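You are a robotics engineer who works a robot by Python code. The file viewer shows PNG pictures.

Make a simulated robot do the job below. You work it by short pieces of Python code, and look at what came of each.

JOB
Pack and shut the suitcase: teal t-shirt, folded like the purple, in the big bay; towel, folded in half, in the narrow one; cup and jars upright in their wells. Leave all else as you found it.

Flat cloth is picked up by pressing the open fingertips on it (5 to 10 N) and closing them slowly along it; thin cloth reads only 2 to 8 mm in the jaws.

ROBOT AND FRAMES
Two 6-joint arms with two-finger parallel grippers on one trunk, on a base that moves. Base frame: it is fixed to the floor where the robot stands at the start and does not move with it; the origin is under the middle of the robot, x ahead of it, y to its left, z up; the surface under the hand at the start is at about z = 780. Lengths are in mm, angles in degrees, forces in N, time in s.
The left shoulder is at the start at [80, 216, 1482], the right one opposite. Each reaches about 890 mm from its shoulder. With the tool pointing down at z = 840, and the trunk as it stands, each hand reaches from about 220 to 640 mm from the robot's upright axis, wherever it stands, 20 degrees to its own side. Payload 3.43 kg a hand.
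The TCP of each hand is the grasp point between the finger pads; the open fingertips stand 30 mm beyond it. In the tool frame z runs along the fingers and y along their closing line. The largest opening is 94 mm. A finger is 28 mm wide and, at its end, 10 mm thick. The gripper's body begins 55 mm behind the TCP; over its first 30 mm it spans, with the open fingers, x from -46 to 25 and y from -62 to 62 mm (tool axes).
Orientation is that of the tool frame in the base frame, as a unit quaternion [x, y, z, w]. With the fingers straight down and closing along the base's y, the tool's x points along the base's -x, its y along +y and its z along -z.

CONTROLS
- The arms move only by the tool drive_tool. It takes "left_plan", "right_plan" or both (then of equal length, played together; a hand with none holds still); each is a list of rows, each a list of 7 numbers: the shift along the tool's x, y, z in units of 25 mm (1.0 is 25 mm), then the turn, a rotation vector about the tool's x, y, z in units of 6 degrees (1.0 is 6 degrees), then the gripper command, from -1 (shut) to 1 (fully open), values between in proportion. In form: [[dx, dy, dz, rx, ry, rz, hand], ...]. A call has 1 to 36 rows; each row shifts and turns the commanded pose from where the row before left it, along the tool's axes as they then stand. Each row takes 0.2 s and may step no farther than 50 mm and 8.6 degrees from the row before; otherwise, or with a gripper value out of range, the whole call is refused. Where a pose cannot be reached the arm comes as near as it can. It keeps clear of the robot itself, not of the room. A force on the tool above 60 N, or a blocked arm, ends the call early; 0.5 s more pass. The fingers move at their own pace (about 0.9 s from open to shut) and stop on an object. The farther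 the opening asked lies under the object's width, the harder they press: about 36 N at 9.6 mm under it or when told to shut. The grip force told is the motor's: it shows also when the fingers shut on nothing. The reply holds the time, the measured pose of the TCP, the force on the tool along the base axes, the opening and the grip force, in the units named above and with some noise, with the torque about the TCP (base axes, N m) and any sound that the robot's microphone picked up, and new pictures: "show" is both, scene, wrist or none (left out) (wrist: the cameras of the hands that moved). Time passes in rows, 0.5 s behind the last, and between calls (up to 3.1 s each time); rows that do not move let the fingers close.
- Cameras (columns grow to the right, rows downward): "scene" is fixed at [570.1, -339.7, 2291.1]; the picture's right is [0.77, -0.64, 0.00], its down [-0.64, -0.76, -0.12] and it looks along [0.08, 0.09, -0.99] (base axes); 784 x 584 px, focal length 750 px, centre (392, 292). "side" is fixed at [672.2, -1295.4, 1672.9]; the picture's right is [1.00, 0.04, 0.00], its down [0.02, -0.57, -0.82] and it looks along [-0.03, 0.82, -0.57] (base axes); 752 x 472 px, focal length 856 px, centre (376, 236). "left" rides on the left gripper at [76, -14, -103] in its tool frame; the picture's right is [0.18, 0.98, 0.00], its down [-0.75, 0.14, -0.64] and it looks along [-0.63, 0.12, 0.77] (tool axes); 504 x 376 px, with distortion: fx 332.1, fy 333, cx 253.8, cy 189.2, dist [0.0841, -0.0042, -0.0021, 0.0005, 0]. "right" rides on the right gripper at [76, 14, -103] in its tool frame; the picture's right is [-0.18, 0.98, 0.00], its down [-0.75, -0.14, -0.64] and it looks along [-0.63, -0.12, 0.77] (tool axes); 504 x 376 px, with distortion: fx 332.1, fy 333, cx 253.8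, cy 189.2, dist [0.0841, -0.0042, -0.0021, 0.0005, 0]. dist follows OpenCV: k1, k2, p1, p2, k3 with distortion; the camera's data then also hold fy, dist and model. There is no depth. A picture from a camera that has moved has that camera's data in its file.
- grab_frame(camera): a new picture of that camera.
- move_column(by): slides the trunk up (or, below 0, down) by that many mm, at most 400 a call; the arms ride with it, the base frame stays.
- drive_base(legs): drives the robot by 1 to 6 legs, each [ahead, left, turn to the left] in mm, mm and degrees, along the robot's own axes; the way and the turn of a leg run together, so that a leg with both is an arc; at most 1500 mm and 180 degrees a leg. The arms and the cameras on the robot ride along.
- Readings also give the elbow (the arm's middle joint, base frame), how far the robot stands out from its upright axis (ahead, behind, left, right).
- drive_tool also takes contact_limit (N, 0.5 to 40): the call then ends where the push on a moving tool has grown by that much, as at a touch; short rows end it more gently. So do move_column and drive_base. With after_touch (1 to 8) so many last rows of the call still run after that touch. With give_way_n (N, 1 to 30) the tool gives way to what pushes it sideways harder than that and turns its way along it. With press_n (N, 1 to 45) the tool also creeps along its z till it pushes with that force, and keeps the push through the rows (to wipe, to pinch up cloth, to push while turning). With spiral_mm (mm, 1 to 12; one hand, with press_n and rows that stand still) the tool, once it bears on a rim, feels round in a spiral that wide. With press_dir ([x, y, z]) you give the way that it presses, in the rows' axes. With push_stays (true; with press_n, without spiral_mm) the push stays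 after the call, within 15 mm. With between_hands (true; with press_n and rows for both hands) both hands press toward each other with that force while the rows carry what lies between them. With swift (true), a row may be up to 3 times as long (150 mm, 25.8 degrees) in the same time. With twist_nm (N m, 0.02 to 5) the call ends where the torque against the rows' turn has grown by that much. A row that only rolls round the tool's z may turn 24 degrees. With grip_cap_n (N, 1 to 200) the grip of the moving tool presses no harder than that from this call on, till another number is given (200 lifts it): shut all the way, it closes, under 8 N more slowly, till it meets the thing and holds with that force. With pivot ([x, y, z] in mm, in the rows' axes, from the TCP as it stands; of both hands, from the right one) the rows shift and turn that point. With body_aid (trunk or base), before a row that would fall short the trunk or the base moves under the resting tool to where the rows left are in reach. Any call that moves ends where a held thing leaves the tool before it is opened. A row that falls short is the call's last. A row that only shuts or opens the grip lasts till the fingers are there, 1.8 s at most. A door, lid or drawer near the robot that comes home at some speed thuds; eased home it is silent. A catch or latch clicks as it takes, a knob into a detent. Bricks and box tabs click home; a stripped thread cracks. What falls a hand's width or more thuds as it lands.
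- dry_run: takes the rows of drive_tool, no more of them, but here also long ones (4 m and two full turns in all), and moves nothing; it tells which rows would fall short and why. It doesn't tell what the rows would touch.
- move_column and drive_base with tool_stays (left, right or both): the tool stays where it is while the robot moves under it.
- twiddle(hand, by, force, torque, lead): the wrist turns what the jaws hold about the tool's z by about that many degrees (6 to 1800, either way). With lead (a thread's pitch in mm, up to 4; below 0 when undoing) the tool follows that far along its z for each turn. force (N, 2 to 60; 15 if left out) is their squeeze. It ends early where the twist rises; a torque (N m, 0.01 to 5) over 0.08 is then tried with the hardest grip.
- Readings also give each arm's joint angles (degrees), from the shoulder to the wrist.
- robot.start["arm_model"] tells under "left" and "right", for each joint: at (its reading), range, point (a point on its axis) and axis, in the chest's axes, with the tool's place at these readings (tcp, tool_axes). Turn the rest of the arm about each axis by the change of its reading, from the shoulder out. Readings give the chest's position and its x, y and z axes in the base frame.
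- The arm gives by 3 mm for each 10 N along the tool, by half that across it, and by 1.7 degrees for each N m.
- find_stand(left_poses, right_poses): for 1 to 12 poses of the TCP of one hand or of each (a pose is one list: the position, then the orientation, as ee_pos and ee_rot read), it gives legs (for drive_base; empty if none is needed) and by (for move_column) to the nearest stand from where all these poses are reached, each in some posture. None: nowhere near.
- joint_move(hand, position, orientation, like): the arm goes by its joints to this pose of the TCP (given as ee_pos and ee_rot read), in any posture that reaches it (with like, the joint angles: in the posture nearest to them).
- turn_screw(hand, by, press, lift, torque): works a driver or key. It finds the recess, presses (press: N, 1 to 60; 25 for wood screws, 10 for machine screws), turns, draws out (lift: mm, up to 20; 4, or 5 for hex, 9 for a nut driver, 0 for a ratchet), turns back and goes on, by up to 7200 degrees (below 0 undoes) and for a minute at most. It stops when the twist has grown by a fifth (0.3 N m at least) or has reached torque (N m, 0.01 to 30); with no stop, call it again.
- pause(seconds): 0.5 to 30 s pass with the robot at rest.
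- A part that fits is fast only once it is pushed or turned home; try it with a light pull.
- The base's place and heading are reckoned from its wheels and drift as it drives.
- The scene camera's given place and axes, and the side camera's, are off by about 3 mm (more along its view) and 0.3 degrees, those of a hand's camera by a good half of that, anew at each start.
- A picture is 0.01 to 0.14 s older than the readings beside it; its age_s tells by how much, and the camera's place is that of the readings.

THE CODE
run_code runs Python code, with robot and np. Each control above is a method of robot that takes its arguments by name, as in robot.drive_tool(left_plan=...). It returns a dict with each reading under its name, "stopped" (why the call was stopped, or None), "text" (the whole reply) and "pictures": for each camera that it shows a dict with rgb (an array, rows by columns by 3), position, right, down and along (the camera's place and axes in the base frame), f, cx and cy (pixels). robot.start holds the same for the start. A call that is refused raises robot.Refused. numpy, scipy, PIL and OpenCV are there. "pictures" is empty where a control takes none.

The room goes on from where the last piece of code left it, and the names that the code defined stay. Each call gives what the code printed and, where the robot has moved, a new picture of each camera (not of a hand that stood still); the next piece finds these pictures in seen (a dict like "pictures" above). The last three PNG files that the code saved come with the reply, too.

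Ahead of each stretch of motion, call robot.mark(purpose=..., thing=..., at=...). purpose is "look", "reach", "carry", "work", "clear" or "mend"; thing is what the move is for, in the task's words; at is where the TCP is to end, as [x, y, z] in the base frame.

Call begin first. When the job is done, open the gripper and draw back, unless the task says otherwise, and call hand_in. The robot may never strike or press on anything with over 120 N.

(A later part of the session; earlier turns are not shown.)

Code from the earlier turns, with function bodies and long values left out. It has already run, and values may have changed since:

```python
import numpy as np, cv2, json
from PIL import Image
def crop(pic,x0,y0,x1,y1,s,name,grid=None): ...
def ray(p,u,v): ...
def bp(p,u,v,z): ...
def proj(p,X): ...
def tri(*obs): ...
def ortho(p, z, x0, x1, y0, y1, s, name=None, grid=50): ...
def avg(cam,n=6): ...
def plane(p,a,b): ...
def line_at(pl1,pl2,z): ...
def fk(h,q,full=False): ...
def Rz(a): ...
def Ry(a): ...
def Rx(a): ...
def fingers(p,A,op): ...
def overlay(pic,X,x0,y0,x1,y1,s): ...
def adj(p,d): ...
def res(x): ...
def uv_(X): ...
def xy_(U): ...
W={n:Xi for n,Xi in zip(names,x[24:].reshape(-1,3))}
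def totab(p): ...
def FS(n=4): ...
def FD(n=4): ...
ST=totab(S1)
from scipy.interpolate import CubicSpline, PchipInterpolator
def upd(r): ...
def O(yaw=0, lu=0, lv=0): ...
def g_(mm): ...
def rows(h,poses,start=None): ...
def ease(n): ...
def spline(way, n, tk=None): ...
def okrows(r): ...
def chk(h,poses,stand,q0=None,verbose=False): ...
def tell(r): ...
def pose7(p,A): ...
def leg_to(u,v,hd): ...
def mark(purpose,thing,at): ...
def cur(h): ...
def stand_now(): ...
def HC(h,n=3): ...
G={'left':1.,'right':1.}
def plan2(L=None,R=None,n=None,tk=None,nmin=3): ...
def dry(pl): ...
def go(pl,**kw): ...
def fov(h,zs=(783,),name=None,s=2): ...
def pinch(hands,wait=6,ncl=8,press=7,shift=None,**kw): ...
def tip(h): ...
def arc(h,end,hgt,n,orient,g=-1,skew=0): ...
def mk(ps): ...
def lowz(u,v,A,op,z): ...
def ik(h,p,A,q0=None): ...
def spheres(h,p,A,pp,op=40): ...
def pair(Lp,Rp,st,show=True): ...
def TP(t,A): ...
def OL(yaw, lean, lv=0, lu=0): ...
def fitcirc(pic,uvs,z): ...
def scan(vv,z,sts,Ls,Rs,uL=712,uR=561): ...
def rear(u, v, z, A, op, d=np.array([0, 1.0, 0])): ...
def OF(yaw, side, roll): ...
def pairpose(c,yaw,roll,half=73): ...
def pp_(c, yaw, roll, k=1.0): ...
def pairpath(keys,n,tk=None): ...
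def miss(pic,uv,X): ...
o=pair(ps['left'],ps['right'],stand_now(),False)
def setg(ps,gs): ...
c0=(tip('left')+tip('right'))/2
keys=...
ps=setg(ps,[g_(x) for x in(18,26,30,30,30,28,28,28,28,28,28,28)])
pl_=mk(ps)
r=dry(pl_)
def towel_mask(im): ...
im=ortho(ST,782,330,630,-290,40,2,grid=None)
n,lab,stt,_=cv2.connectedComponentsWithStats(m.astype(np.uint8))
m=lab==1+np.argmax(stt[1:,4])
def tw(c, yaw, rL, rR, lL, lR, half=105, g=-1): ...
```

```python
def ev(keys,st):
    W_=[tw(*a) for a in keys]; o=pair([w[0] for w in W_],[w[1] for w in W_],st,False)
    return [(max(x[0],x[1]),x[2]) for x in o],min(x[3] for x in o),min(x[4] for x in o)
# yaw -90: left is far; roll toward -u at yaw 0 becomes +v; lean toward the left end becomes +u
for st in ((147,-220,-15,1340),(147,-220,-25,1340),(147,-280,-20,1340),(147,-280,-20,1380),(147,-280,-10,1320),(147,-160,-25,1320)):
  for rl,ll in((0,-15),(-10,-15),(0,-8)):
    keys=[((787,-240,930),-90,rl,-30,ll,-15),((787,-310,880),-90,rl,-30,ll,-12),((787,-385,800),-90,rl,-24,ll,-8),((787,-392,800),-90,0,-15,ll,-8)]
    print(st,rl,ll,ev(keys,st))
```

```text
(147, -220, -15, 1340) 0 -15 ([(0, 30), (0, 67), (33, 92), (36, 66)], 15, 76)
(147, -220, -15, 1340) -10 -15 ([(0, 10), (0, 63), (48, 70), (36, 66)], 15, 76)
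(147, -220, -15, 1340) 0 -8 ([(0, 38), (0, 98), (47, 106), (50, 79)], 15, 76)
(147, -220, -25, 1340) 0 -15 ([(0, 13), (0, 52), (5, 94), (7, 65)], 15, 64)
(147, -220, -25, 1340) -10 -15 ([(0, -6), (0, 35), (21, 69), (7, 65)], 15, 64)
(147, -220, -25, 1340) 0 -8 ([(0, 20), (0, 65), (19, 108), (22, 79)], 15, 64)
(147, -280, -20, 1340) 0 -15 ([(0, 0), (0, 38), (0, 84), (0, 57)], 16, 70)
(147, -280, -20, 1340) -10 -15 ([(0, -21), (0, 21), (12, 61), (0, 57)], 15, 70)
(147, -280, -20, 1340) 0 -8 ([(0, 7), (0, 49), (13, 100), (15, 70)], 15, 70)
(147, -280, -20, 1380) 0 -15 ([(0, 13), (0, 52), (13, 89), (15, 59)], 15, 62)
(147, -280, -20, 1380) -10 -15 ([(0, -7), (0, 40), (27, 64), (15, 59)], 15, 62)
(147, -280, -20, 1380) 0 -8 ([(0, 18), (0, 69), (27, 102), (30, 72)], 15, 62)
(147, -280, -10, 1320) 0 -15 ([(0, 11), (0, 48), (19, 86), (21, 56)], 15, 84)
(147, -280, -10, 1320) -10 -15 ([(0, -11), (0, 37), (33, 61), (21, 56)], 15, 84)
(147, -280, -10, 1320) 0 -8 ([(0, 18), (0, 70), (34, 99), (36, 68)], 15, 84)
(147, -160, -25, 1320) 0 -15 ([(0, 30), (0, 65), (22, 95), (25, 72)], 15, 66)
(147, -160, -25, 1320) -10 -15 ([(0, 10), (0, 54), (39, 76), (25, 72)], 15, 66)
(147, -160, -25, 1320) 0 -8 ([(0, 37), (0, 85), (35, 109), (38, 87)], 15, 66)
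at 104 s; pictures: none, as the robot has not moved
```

```python
def ev(keys,st,half=100):
    W_=[tw(*a,half=half) for a in keys]; o=pair([w[0] for w in W_],[w[1] for w in W_],st,False)
    return [(max(x[0],x[1]),x[2]) for x in o],min(x[3] for x in o),min(x[4] for x in o),min(min(x[5:7]) for x in o),min(x[7] for x in o)
for u_,v_,hd in ((147,-250,-15),(147,-260,-18),(147,-230,-22),(147,-280,-12)):
    k1=[((478,-126,782),0,0,0,-8,0),((490,-130,930),-8,8,5,-8,-3),((600,-165,960),-40,10,-8,-12,-8),((720,-210,950),-75,6,-22,-16,-12),((782,-245,925),-90,3,-30,-18,-14)]
    k2=[k1[-1],((782,-310,880),-90,0,-30,-18,-12),((782,-384,800),-90,0,-24,-18,-8),((782,-392,800),-90,0,-15,-18,-8)]
    print((u_,v_,hd),ev(k1,(u_,v_,hd,1481)))
    e=chk('left',[tw(*k1[0],half=100)[0],tw(*k1[1],half=100)[0]],(u_,v_,hd,1481)); print('    elbow in robot',[((x[2][3]-[u_,v_,0])@Rz(hd)).round() for x in e])
    for cz in(1330,1300): print('    ',cz,ev(k2,(u_,v_,hd,cz)))
```

```text
(147, -250, -15) ([(0, 71), (0, 84), (0, 90), (0, 55), (0, 64)], 50, 65, -103, -161)
    elbow in robot [array([ -16.,  188., 1131.]), array([ -47.,  179., 1141.])]
     1330 ([(0, 20), (0, 41), (6, 79), (9, 51)], 15, 78, -94, -162)
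     1300 ([(0, 12), (0, 35), (0, 68), (0, 48)], 20, 83, -98, -162)
(147, -260, -18) ([(0, 71), (0, 84), (0, 88), (0, 50), (0, 57)], 56, 61, -102, -163)
    elbow in robot [array([ -18.,  172., 1133.]), array([ -48.,  157., 1145.])]
     1330 ([(0, 13), (0, 35), (0, 69), (0, 46)], 25, 75, -96, -164)
     1300 ([(0, 6), (0, 29), (0, 57), (0, 44)], 38, 79, -100, -164)
(147, -230, -22) ([(0, 71), (0, 84), (0, 90), (0, 55), (0, 59)], 58, 63, -102, -160)
    elbow in robot [array([ -30.,  170., 1137.]), array([ -63.,  157., 1151.])]
     1330 ([(0, 17), (0, 39), (0, 71), (0, 50)], 25, 70, -97, -161)
     1300 ([(0, 10), (0, 33), (0, 60), (0, 48)], 38, 75, -101, -162)
(147, -280, -12) ([(0, 71), (0, 84), (0, 85), (0, 50), (0, 61)], 48, 63, -102, -164)
    elbow in robot [array([  -4.,  186., 1128.]), array([ -33.,  175., 1137.])]
     1330 ([(0, 15), (0, 36), (4, 76), (7, 46)], 15, 81, -93, -165)
     1300 ([(0, 7), (0, 29), (0, 63), (0, 43)], 26, 85, -98, -165)
at 104 s; pictures: none, as the robot has not moved
```

```python
s0=stand_now()
for I in [((720,-190,945),-70,6,-25,-25,-18),((730,-200,940),-72,6,-28,-28,-20),((700,-190,945),-65,12,-22,-28,-22),((750,-210,935),-78,6,-30,-30,-18)]:
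    print(I,ev([I],s0),ev([I],(147,-245,-20,1481)),ev([I],(147,-245,-20,1325)))
print(ev([((478,-126,782),0,0,0,0,0),((490,-130,930),-8,8,5,-5,-3),((600,-165,960),-40,10,-10,-15,-10)],s0))
```

```text
((720, -190, 945), -70, 6, -25, -25, -18) ([(0, 85)], 53, 100, -92, -126) ([(0, 54)], 89, 80, -79, -145) ([(0, 27)], 108, 100, -103, -149)
((730, -200, 940), -72, 6, -28, -28, -20) ([(0, 84)], 47, 98, -89, -125) ([(0, 56)], 86, 78, -76, -144) ([(0, 29)], 106, 100, -99, -149)
((700, -190, 945), -65, 12, -22, -28, -22) ([(0, 87)], 66, 104, -90, -119) ([(0, 67)], 96, 86, -79, -139) ([(0, 44)], 116, 106, -103, -143)
((750, -210, 935), -78, 6, -30, -30, -18) ([(0, 75)], 32, 94, -87, -127) ([(0, 48)], 81, 74, -73, -149) ([(0, 21)], 102, 96, -96, -153)
([(0, 96), (0, 92), (0, 89)], 88, 89, -108, -101)
at 104 s; pictures: none, as the robot has not moved
```

```python
Lw=[(np.array([600,-40,893.]),O(-90,3,2),g_(40)),(np.array([500,-28,865.]),O(-90,1),g_(44)),(np.array([480,-26,828.]),O(-90),g_(44))]
Rw=[(np.array([600,-203,895.]),O(90,3,-6),g_(40)),(np.array([496,-223,865.]),O(90,1,-1),g_(44)),(np.array([476,-226,828.]),O(90),g_(44))]
pl_,ps=plan2(L=Lw,R=Rw,n=10,tk=[0,.33,.8,1]); r=dry(pl_)
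if 'every row' in r['text']:
    mark('reach','towel',(480,-26,812)); go(pl_)
    La,a=fov('left',(782,));Ra,b=fov('right',(782,))
    Image.fromarray(np.vstack([a[:480],b[:480]])).save('a.png')
    S=FS(); ortho(S,795,600,980,-290,50,2.6,'b.png')
    Image.fromarray(np.hstack([ortho(La,782,330,630,-280,40,2.2),ortho(Ra,782,330,630,-280,40,2.2)])).save('c.png')
```

```text
10 rows; dry: every row is in reach
stopped: None clock 106.7
  left [480.4 -26.1 826.6] z-axis [ 0.003  0.    -1.   ] y [1. 0. 0.] F [3.3, -1.2, 0.1] open 43.3 grip 0.0
  right [ 475.9 -226.5  827.9] z-axis [ 0.006  0.    -1.   ] y [-1.    0.   -0.01] F [0.7, 0.9, -0.3] open 43.7 grip 0.1
{"left joints allow a turn about the tool's z of": [100.0, -230.0], "right joints allow a turn about the tool's z of": [240.0, -100.0]}
at 107 s; pictures: scene, right, left, side, a.png, b.png, c.png
```

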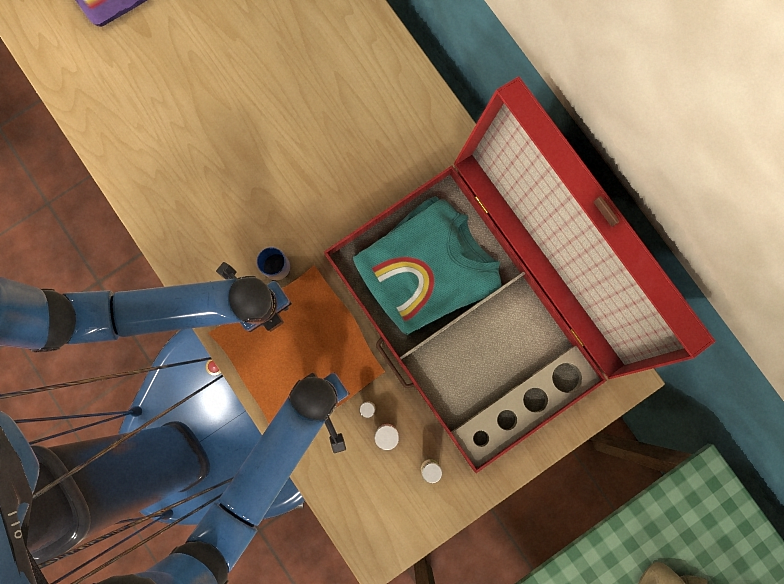

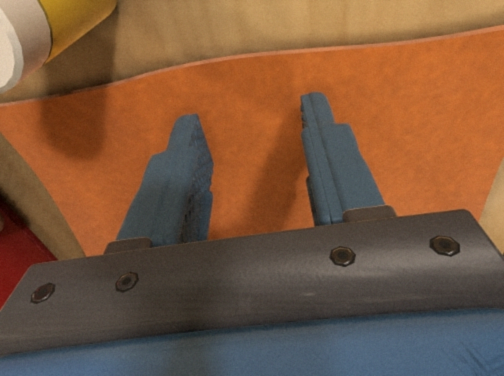

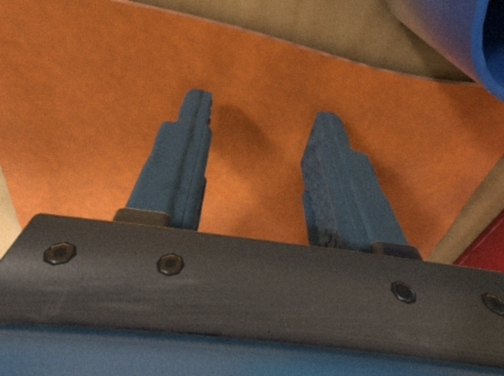

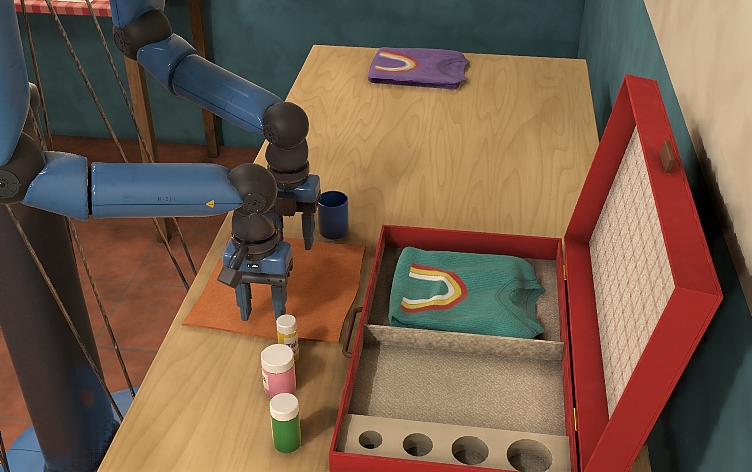

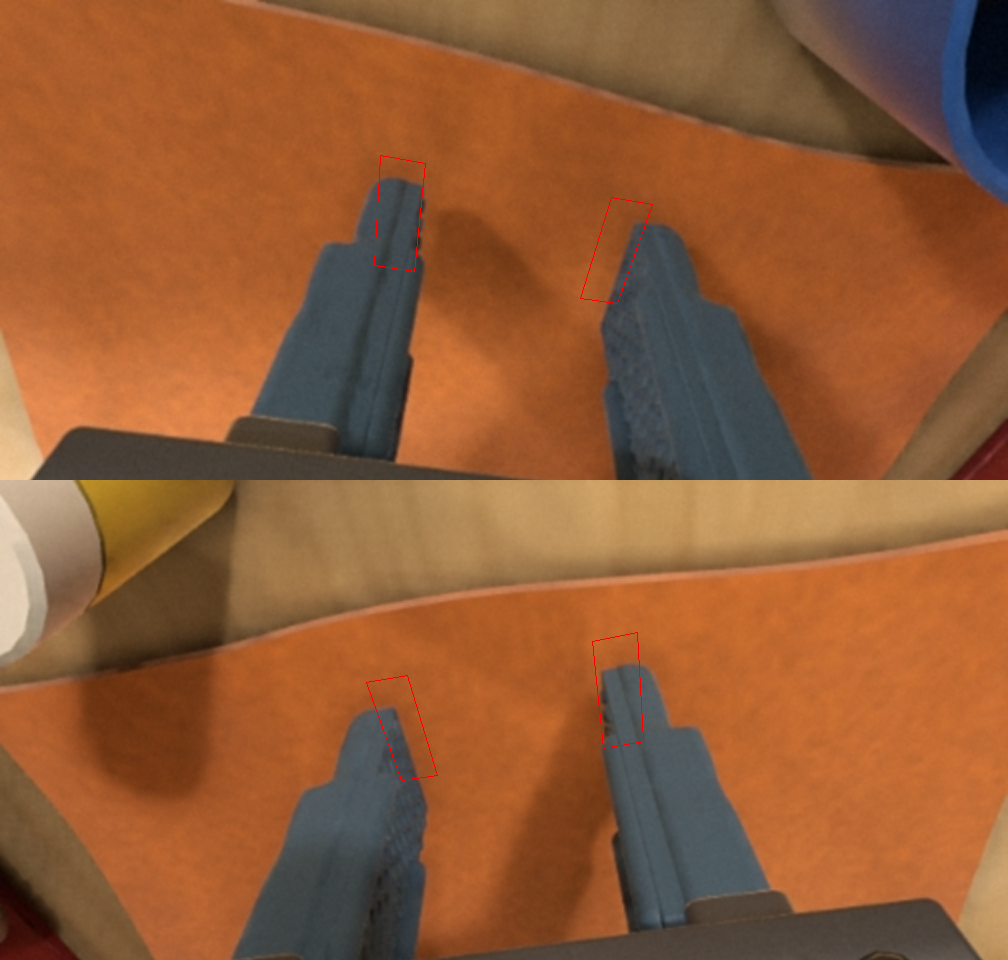

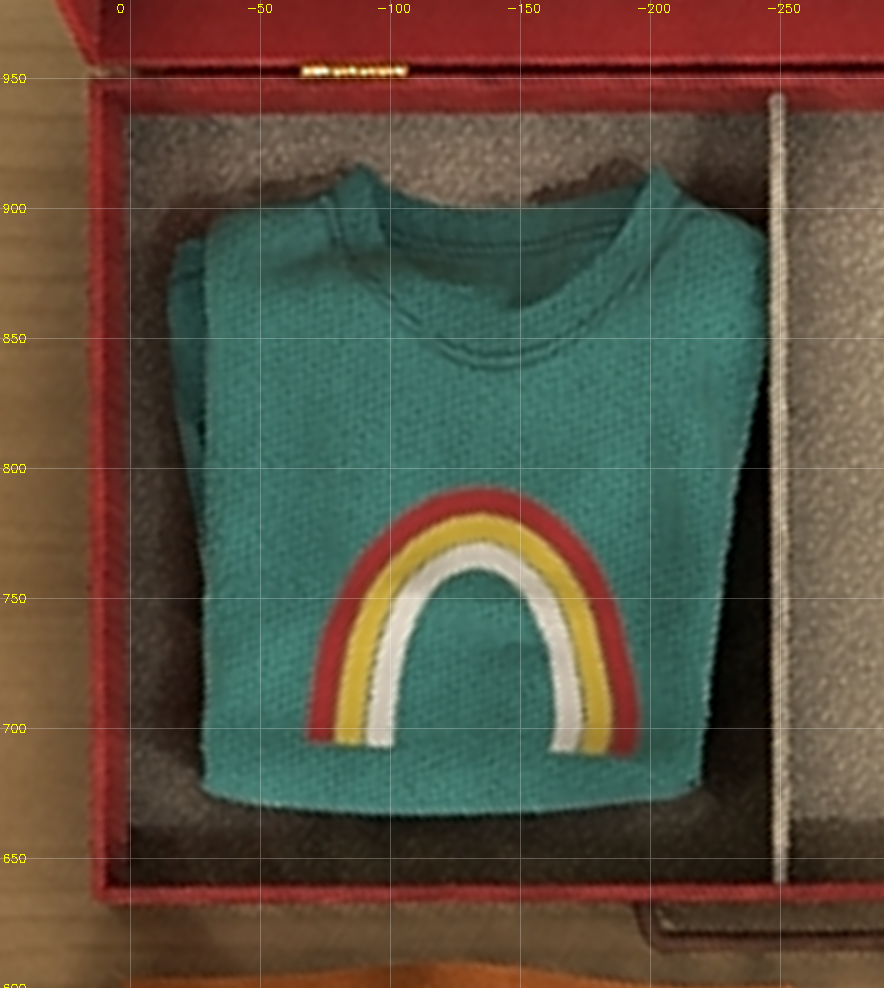

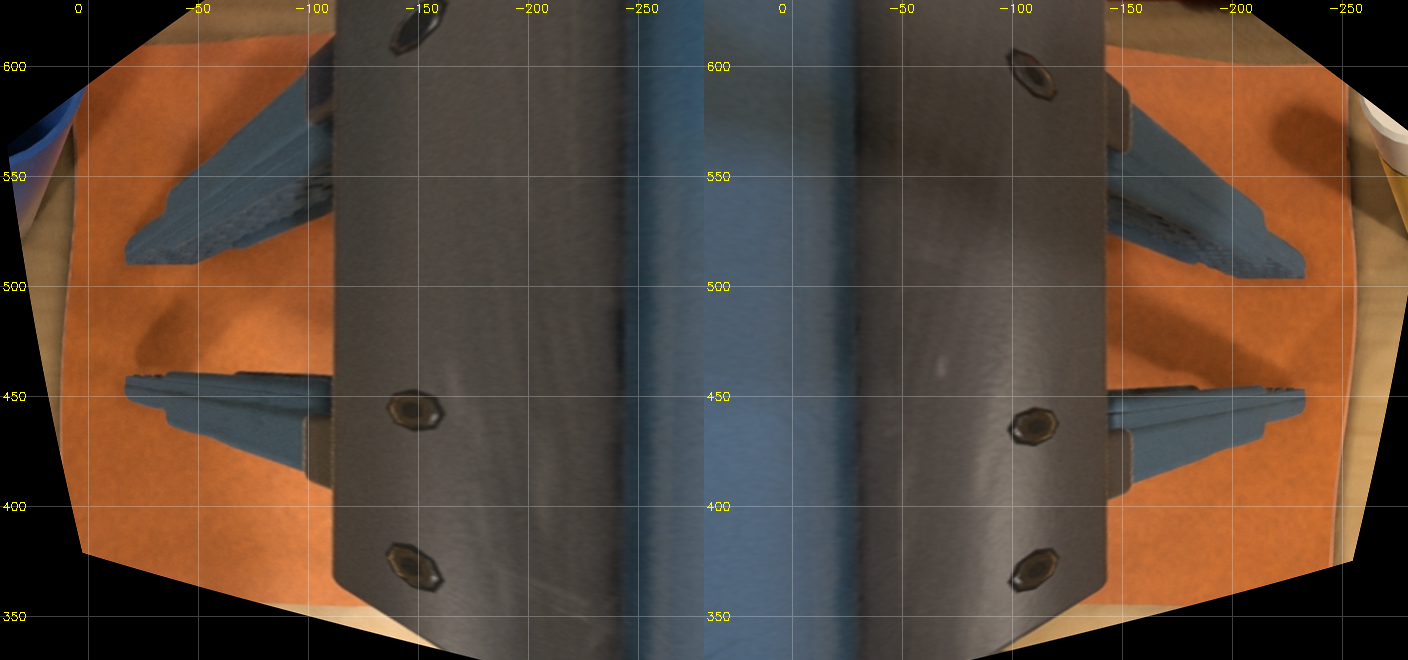

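```python
go(plan2(L=[((482,-23,813.5),O(-90),g_(44))],R=[((476,-224,813.5),O(90),g_(44))],n=3)[0])
mark('work','towel',(482,-23,812))
G['left']=G['right']=g_(44)
pl_={h+'_plan':[[0,0,0,0,0,0,g_(44)]]*5+[[0,0,0,0,0,0,g_(x)] for x in(33,22,11,0)]+[[0,0,0,0,0,0,-1]]*2 for h in('left','right')}
go(pl_,press_n=7)
La=HC('left');Ra=HC('right')
a=cv2.resize(La['rgb'][0:200,130:380],None,fx=3,fy=3,interpolation=cv2.INTER_CUBIC);b=cv2.resize(Ra['rgb'][0:200,130:380],None,fx=3,fy=3,interpolation=cv2.INTER_CUBIC)
Image.fromarray(np.hstack([a,b])).save('a.png'); print(tip('left'),tip('right'))
```

```text
stopped: None clock 107.8
  left [482.3 -23.2 814.8] z-axis [ 0.006  0.    -1.   ] y [1.   0.   0.01] F [2.9, -0.3, 1.1] open 43.3 grip 0.2
  right [ 476.2 -223.2  814.4] z-axis [-0.007 -0.002 -1.   ] y [-1.    0.    0.01] F [1.4, 0.3, 0.9] open 43.7 grip 0.0
{"left joints allow a turn about the tool's z of": [100.0, -230.0], "right joints allow a turn about the tool's z of": [230.0, -100.0]}
stopped: None clock 111.8
  left [482.4 -23.4 813.6] z-axis [ 0.003 -0.003 -1.   ] y [1. 0. 0.] F [1.6, -2.2, 6.9] open 4.6 grip 35.8
  right [ 476.1 -222.9  813.5] z-axis [ 0.  0. -1.] y [-1.  0.  0.] F [-0.1, 0.1, 8.7] open 4.6 grip 35.8
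{'left_mean force': [2.2, -0.41, 6.5], 'right_mean force': [0.57, 0.0, 6.58], "left joints allow a turn about the tool's z of": [100.0, -230.0], "right joints allow a turn about the tool's z of": [230.0, -100.0]}
[482.46998051 -23.4606687  783.60023984] [ 476.12517773 -222.94300178  783.5       ]
at 112 s; pictures: scene, right, left, side, a.png
```

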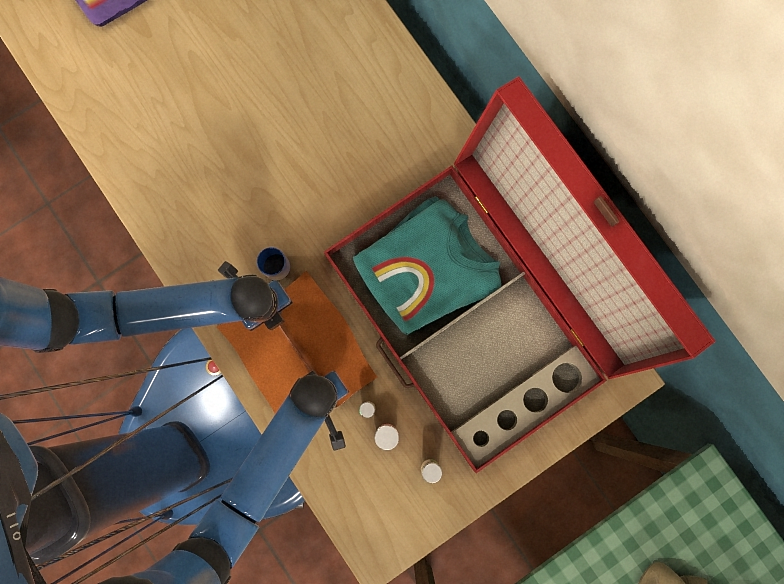

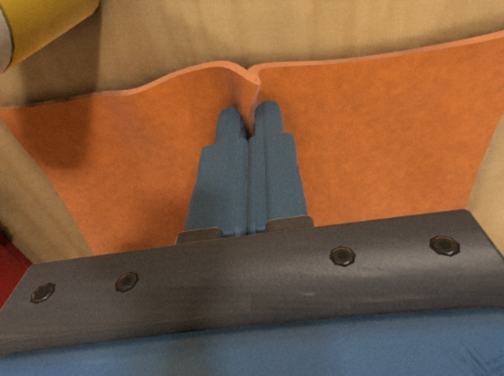

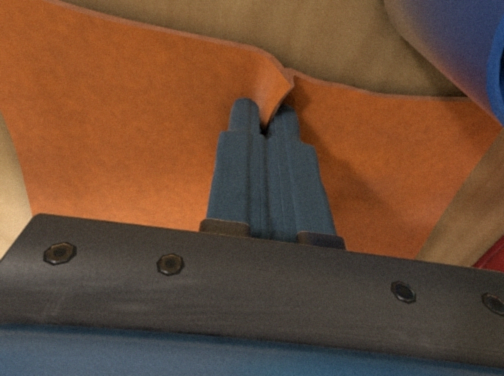

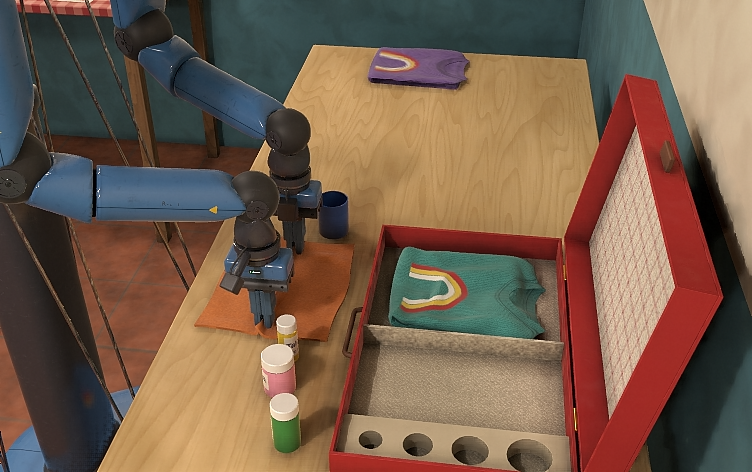

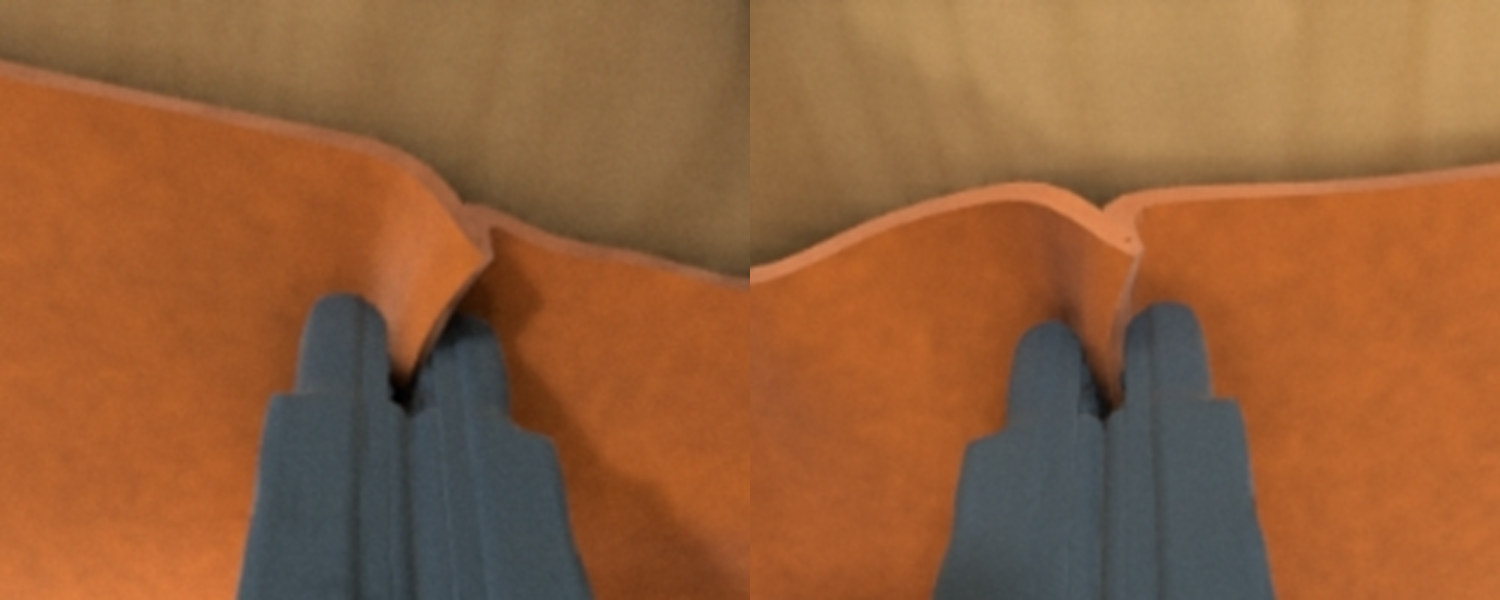

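```python
def twpath(keys,n,tk=None,half=99.5):
    K=np.array([[*k[0],*k[1:]] for k in keys],float)
    if tk is None:
        d=np.maximum(np.linalg.norm(np.diff(K[:,:3],axis=0),axis=1),4*np.abs(np.diff(K[:,3:],axis=0)).max(1)); tk=np.r_[0,np.cumsum(d)]/d.sum()
    V=PchipInterpolator(tk,K)(ease(n)); W_=[tw(v[:3],*v[3:],half=half) for v in V]
    return {'left':[w[0] for w in W_],'right':[w[1] for w in W_]}
s0=stand_now(); c0=(tip('left')+tip('right'))/2
for I in [((715,-200,950),-66,12,-22,-20,-12),((725,-205,950),-68,12,-24,-20,-12),((715,-200,950),-66,15,-22,-22,-14)]:
    print(I,ev([I],s0),ev([I],(147,-245,-20,1481)),ev([I],(147,-245,-20,1325)))
```

```text
((715, -200, 950), -66, 12, -22, -20, -12) ([(0, 91)], 58, 98, -100, -125) ([(0, 72)], 91, 77, -88, -143) ([(0, 50)], 109, 96, -111, -144)
((725, -205, 950), -68, 12, -24, -20, -12) ([(0, 92)], 53, 96, -100, -127) ([(0, 74)], 88, 75, -87, -145) ([(0, 50)], 107, 94, -110, -145)
((715, -200, 950), -66, 15, -22, -22, -14) ([(0, 93)], 61, 99, -99, -124) ([(0, 76)], 93, 78, -87, -143) ([(0, 56)], 111, 98, -110, -143)
at 112 s; pictures: none, as the robot has not moved
```

```python
I=((718,-202,950),-66,12,-22,-19,-11)
keys=[(c0,-1.8,0,0,0,0),((482,-124,860),-2,2,1,0,0),((505,-128,935),-8,6,2,-3,-1),((605,-160,962),-37,10,-10,-11,-6),I]
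ps=twpath(keys,20); o=pair(ps['left'],ps['right'],s0,False); print([x[:3] for x in o])
pl_=mk(ps); r=dry(pl_)
if 'every row' in r['text']:
    mark('carry','towel',(875,-384,829)); go(pl_)
    S=FS();D=FD(); crop(D,320,130,560,370,4,'a.png',20)
```

```text
[(0, 0, 95), (0, 0, 95), (0, 0, 95), (0, 0, 95), (0, 0, 95), (0, 0, 95), (0, 0, 93), (0, 0, 92), (0, 0, 91), (0, 0, 89), (0, 0, 88), (0, 0, 87), (0, 0, 87), (0, 0, 87), (0, 0, 87), (0, 0, 88), (0, 0, 88), (0, 0, 89), (0, 0, 89), (0, 0, 89)]
20 rows; dry: every row is in reach
stopped: None clock 116.3
  left [ 798.1 -160.   973.9] z-axis [ 0.376 -0.046 -0.925] y [ 0.4  -0.89  0.21] F [-1.5, -2.6, -0.5] open 4.6 grip 36.7
  right [ 628.4 -254.5  973.9] z-axis [ 0.019  0.412 -0.911] y [-0.38  0.85  0.37] F [1.3, -0.1, -0.9] open 4.6 grip 36.3
{"left joints allow a turn about the tool's z of": [40.0, -290.0], "right joints allow a turn about the tool's z of": [190.0, -150.0]}
at 118 s; pictures: scene, right, left, side, a.png
```

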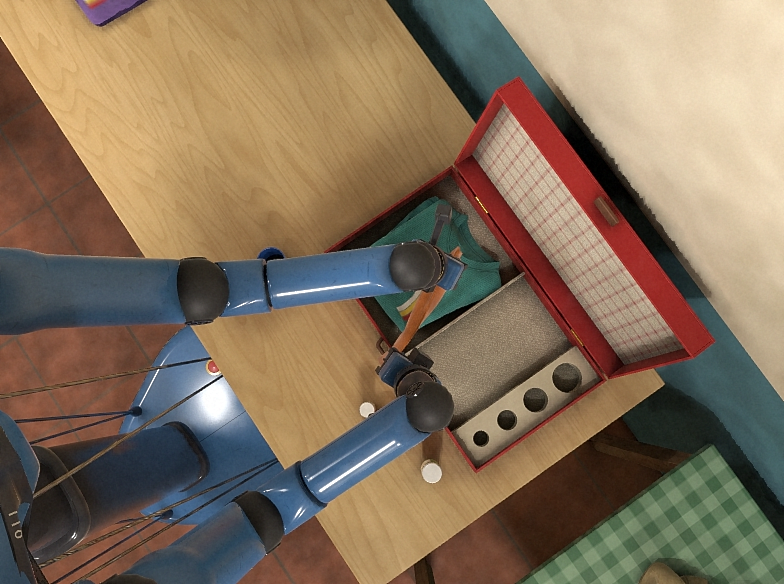

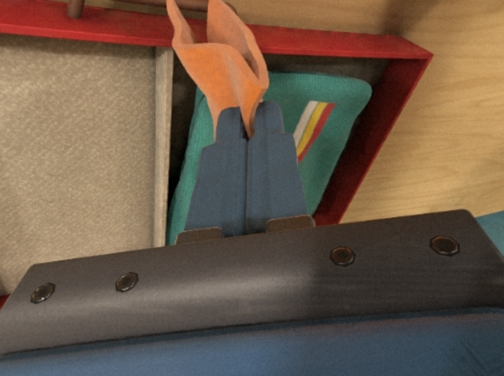

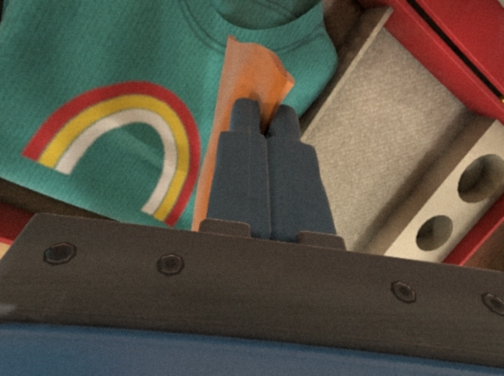

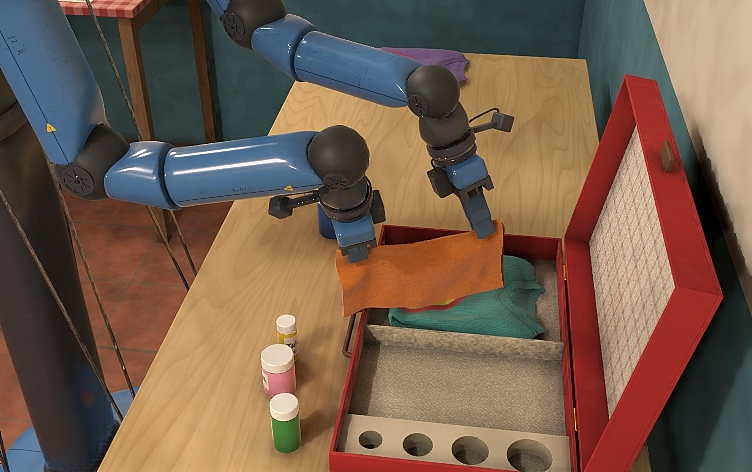

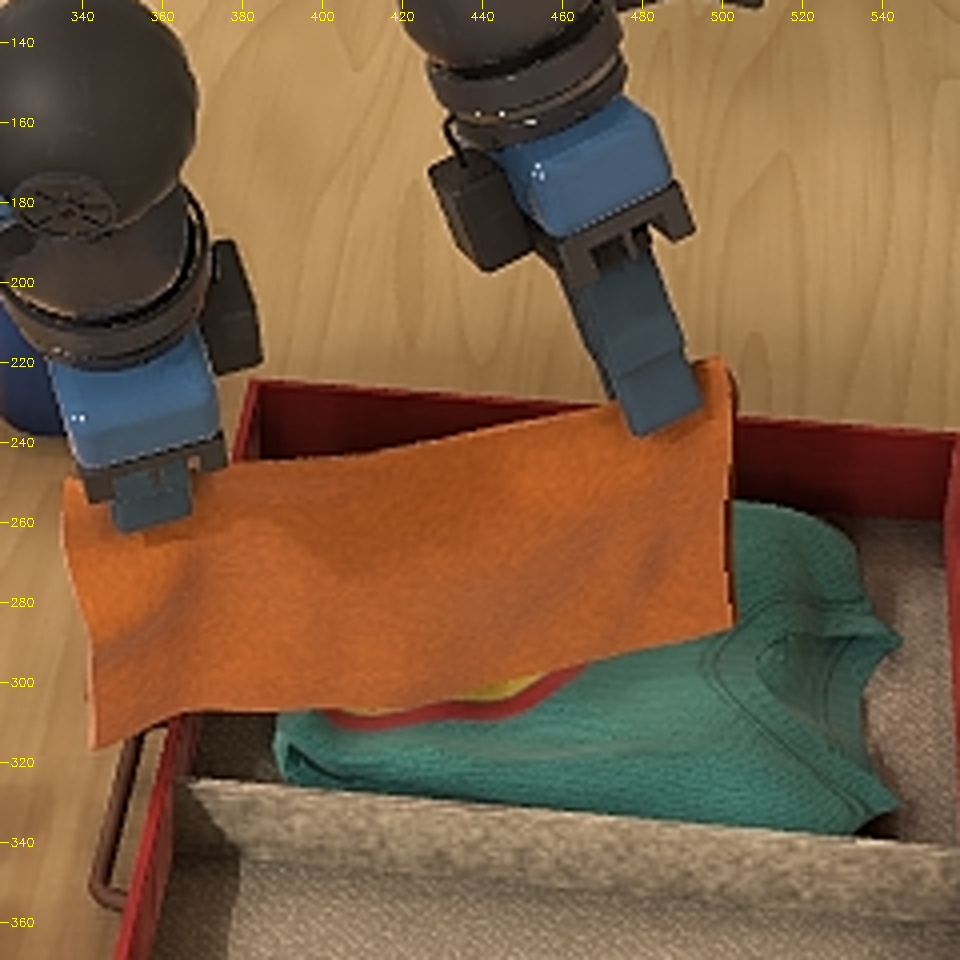

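```python
lg=leg_to(146,-245,-20); print(lg)
r=tell(robot.drive_base(legs=[lg],tool_stays='both')); print(stand_now())
if r['stopped'] is None:
    r=tell(robot.move_column(by=1325-stand_now()[3],tool_stays='both')); print(stand_now())
S=FS();D=FD();La=HC('left');Ra=HC('right')
crop(La,300,0,504,260,4,'a.png',10);crop(Ra,0,0,504,260,3,'b.png',20)
```

```text
[21.16790226128268, -127.09542943000852, -19.659073311305434]
stopped: None clock 120.9
  left [ 797.7 -158.1  973.5] z-axis [ 0.372 -0.045 -0.927] y [ 0.4  -0.89  0.2 ] F [-0.9, -6.0, -1.6] open 4.6 grip 35.9
  right [ 628.  -253.   973.3] z-axis [ 0.014  0.413 -0.911] y [-0.38  0.84  0.38] F [1.0, -0.9, -1.4] open 4.6 grip 36.2
(145.40711485336362, -247.13086837474216, -19.722193007204076, 1481.2)
stopped: None clock 124.2
  left [ 798.1 -157.5  973.9] z-axis [ 0.372 -0.045 -0.927] y [ 0.4  -0.89  0.2 ] F [0.9, -3.6, -1.9] open 4.6 grip 36.0
  right [ 628.7 -252.1  974.6] z-axis [ 0.015  0.411 -0.912] y [-0.38  0.85  0.37] F [0.6, 0.8, -2.4] open 4.6 grip 35.8
(145.51833572357674, -246.21564713480672, -19.709384117697063, 1327.1)
at 124 s; pictures: scene, side, a.png, b.png
```

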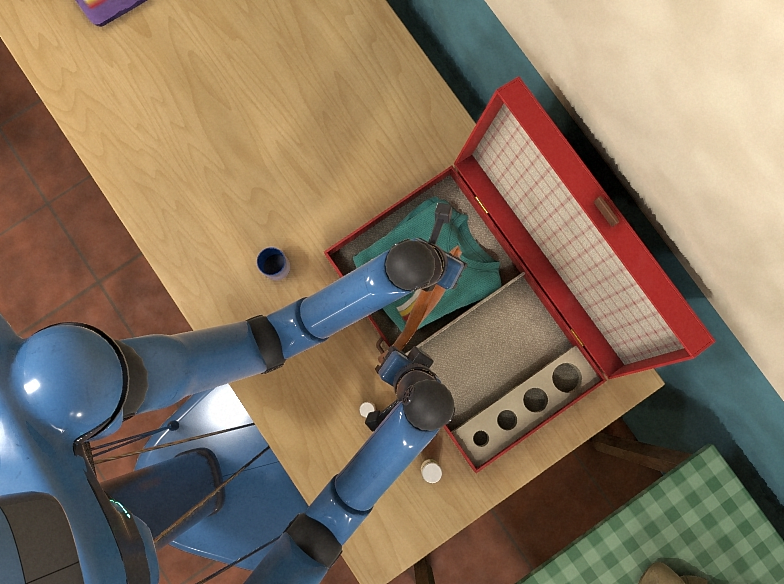

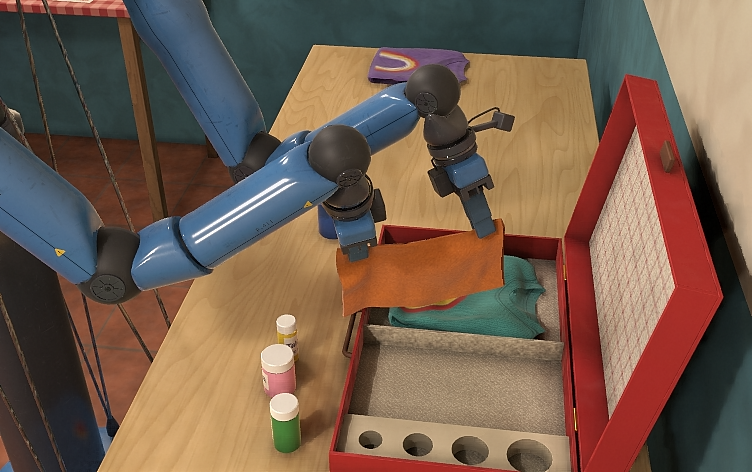

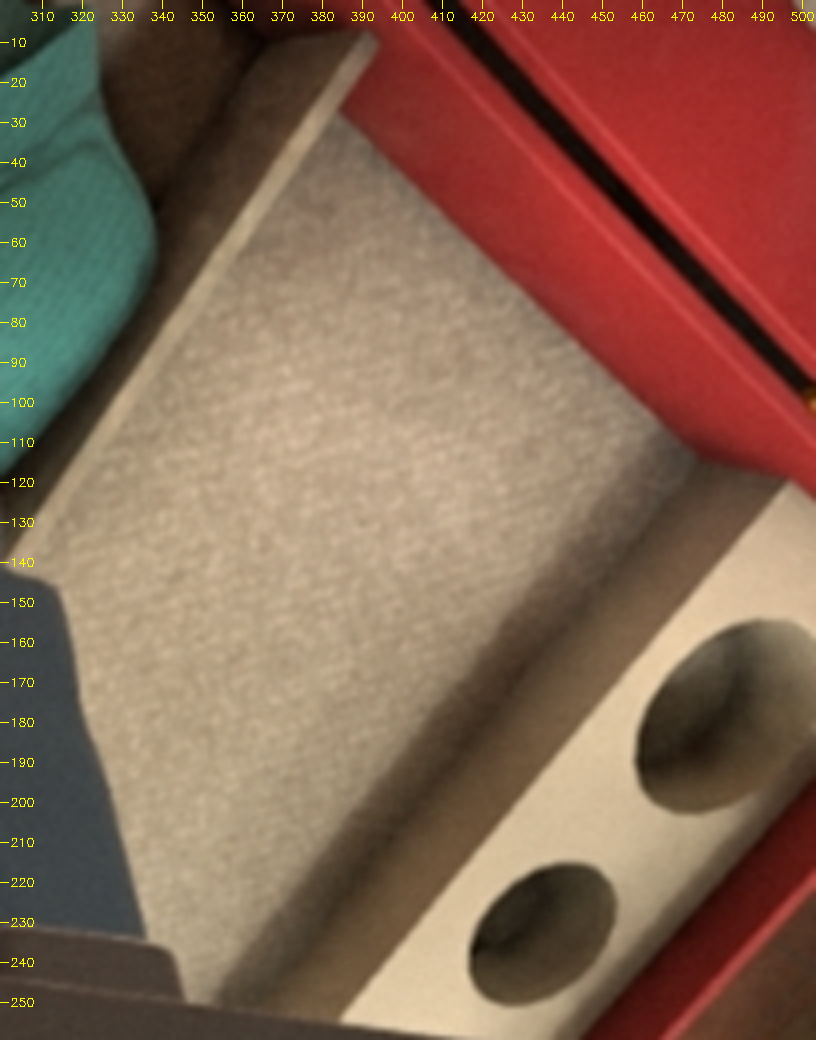

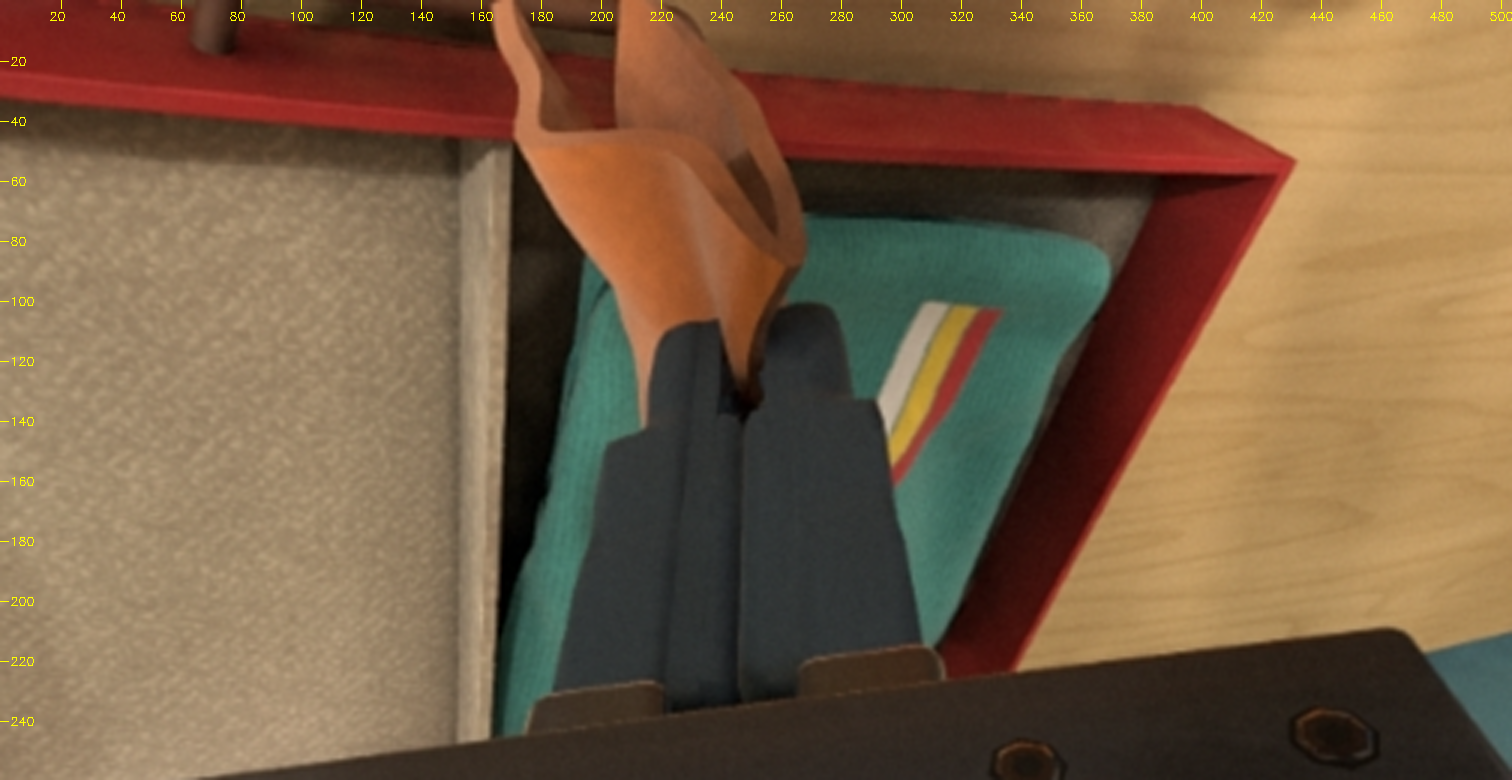

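```python
print('well3',bp(La,435,233,810.5).round(1),uv_(W['well3']).round(1))
print('divider back',bp(La,392,9,820).round(1),uv_(W['divider back']).round(1))
print('rack back corner',bp(La,497,119.5,810.5).round(1),bp(ST,575.3,345.5,810.5).round(1),'front',bp(ST,451,431.5,810.5).round(1))
print('case front left',bp(Ra,432,53,830).round(1),uv_(W['case front left']).round(1))
print('divider front',bp(Ra,167,47,820).round(1))
print(tip('left'),tip('right'))
crop(D,320,200,520,330,6,'a.png',10)
print('towel near bottom corner',tri((D,343,316),(Ra,165,0)), 'far',tri((D,503,286),(La,229,37)))
```

```text
well3 [ 814.  -467.6  810.5] [ 812.  -465.7  810.4]
divider back [ 940.2 -247.7  820. ] [ 936.7 -250.1  820.4]
rack back corner [ 942.8 -425.9  810.5] [ 938.7 -424.6  810.5] front [ 641.6 -423.5  810.5]
case front left [632.6   6.3 830. ] [633.3   5.7 829.8]
divider front [ 642.1 -248.4  820. ]
[ 809.23811811 -158.87155912  946.08661052] [ 629.15512167 -239.76894488  947.25236634]
towel near bottom corner (array([ 609.2, -254.1,  835.3]), [0.5, 0.5]) far (array([ 847. , -146.4,  834.6]), [1.1, 1.1])
at 124 s; pictures: a.png
```

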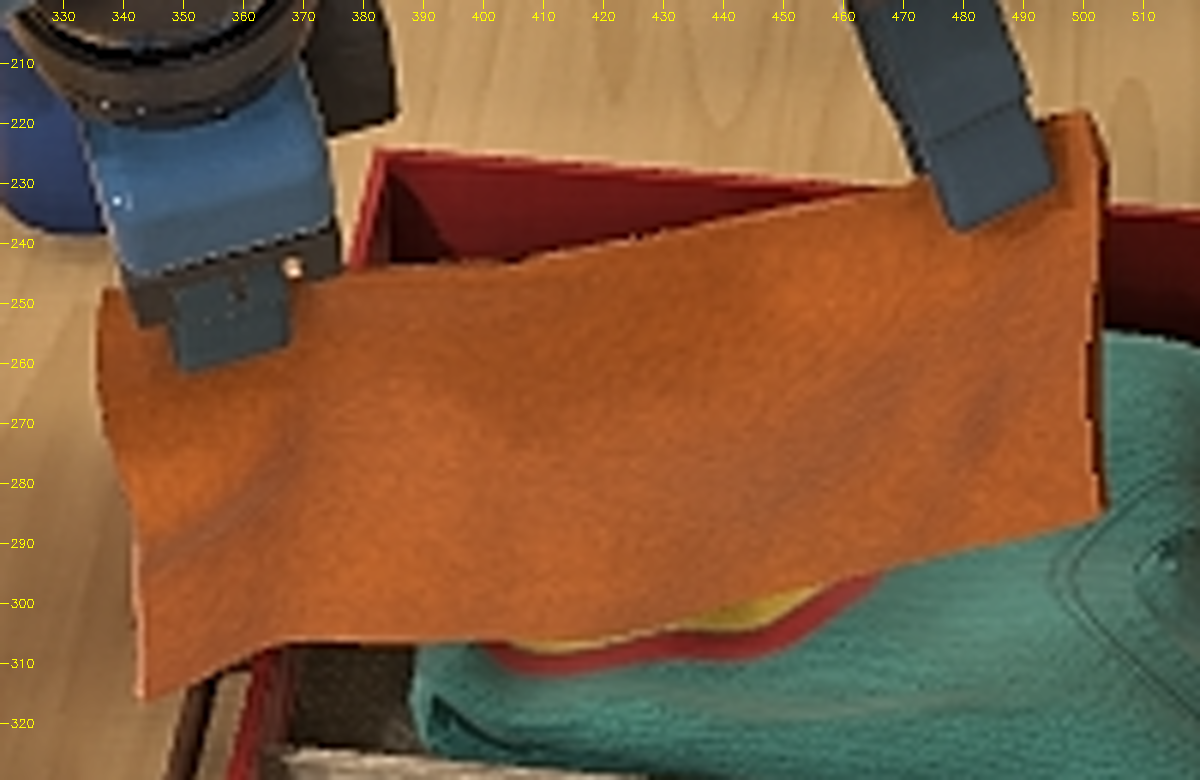

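```python
c0=(tip('left')+tip('right'))/2; s0=stand_now()
keys=[(c0,-66,12,-22,-19,-11),((772,-222,944),-85,5,-28,-18,-12),((783,-252,925),-90,2,-30,-17,-12),((783,-290,903),-90,0,-30,-17,-11),((783,-325,877),-90,0,-28,-17,-10),((783,-362,838),-90,0,-25,-17,-8),((783,-386,800),-90,0,-22,-17,-7)]
ps=twpath(keys,22,tk=[0,.25,.42,.56,.69,.85,1]); o=pair(ps['left'],ps['right'],s0,False); print([x[:4] for x in o])
pl_=mk(ps); r=dry(pl_)
if 'every row' in r['text'] and min(x[2] for x in o)>8:
    mark('carry','towel',ps['left'][-1][0]); go(pl_)
    S=FS();D=FD(); crop(D,330,240,600,450,4,'a.png',20); ortho(S,790,600,980,-530,-190,2.6,'b.png')
```

```text
[(0, 0, 46, 105), (0, 0, 41, 103), (0, 0, 35, 99), (0, 0, 29, 96), (0, 0, 23, 92), (0, 0, 18, 89), (0, 0, 13, 86), (0, 0, 12, 83), (0, 0, 13, 79), (0, 0, 17, 77), (0, 0, 23, 74), (0, 0, 28, 70), (0, 0, 33, 67), (0, 0, 37, 63), (0, 0, 42, 58), (0, 0, 47, 54), (0, 0, 52, 49), (0, 0, 56, 44), (0, 0, 60, 39), (0, 0, 64, 34), (0, 0, 68, 30), (0, 0, 71, 25)]
22 rows; dry: every row is in reach
stopped: None clock 129.4
  left [ 873.3 -386.6  831.4] z-axis [ 0.293 -0.005 -0.956] y [ 0.   -1.    0.01] F [-2.2, -1.3, 4.2] open 4.6 grip 35.9
  right [ 679.1 -397.   826.8] z-axis [ 0.123  0.379 -0.917] y [0.   0.92 0.38] F [2.1, -0.3, 0.3] open 4.6 grip 35.9
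{"left joints allow a turn about the tool's z of": [20.0, -310.0], "right joints allow a turn about the tool's z of": [170.0, -170.0]}
at 129 s; pictures: scene, right, left, side, a.png, b.png
```

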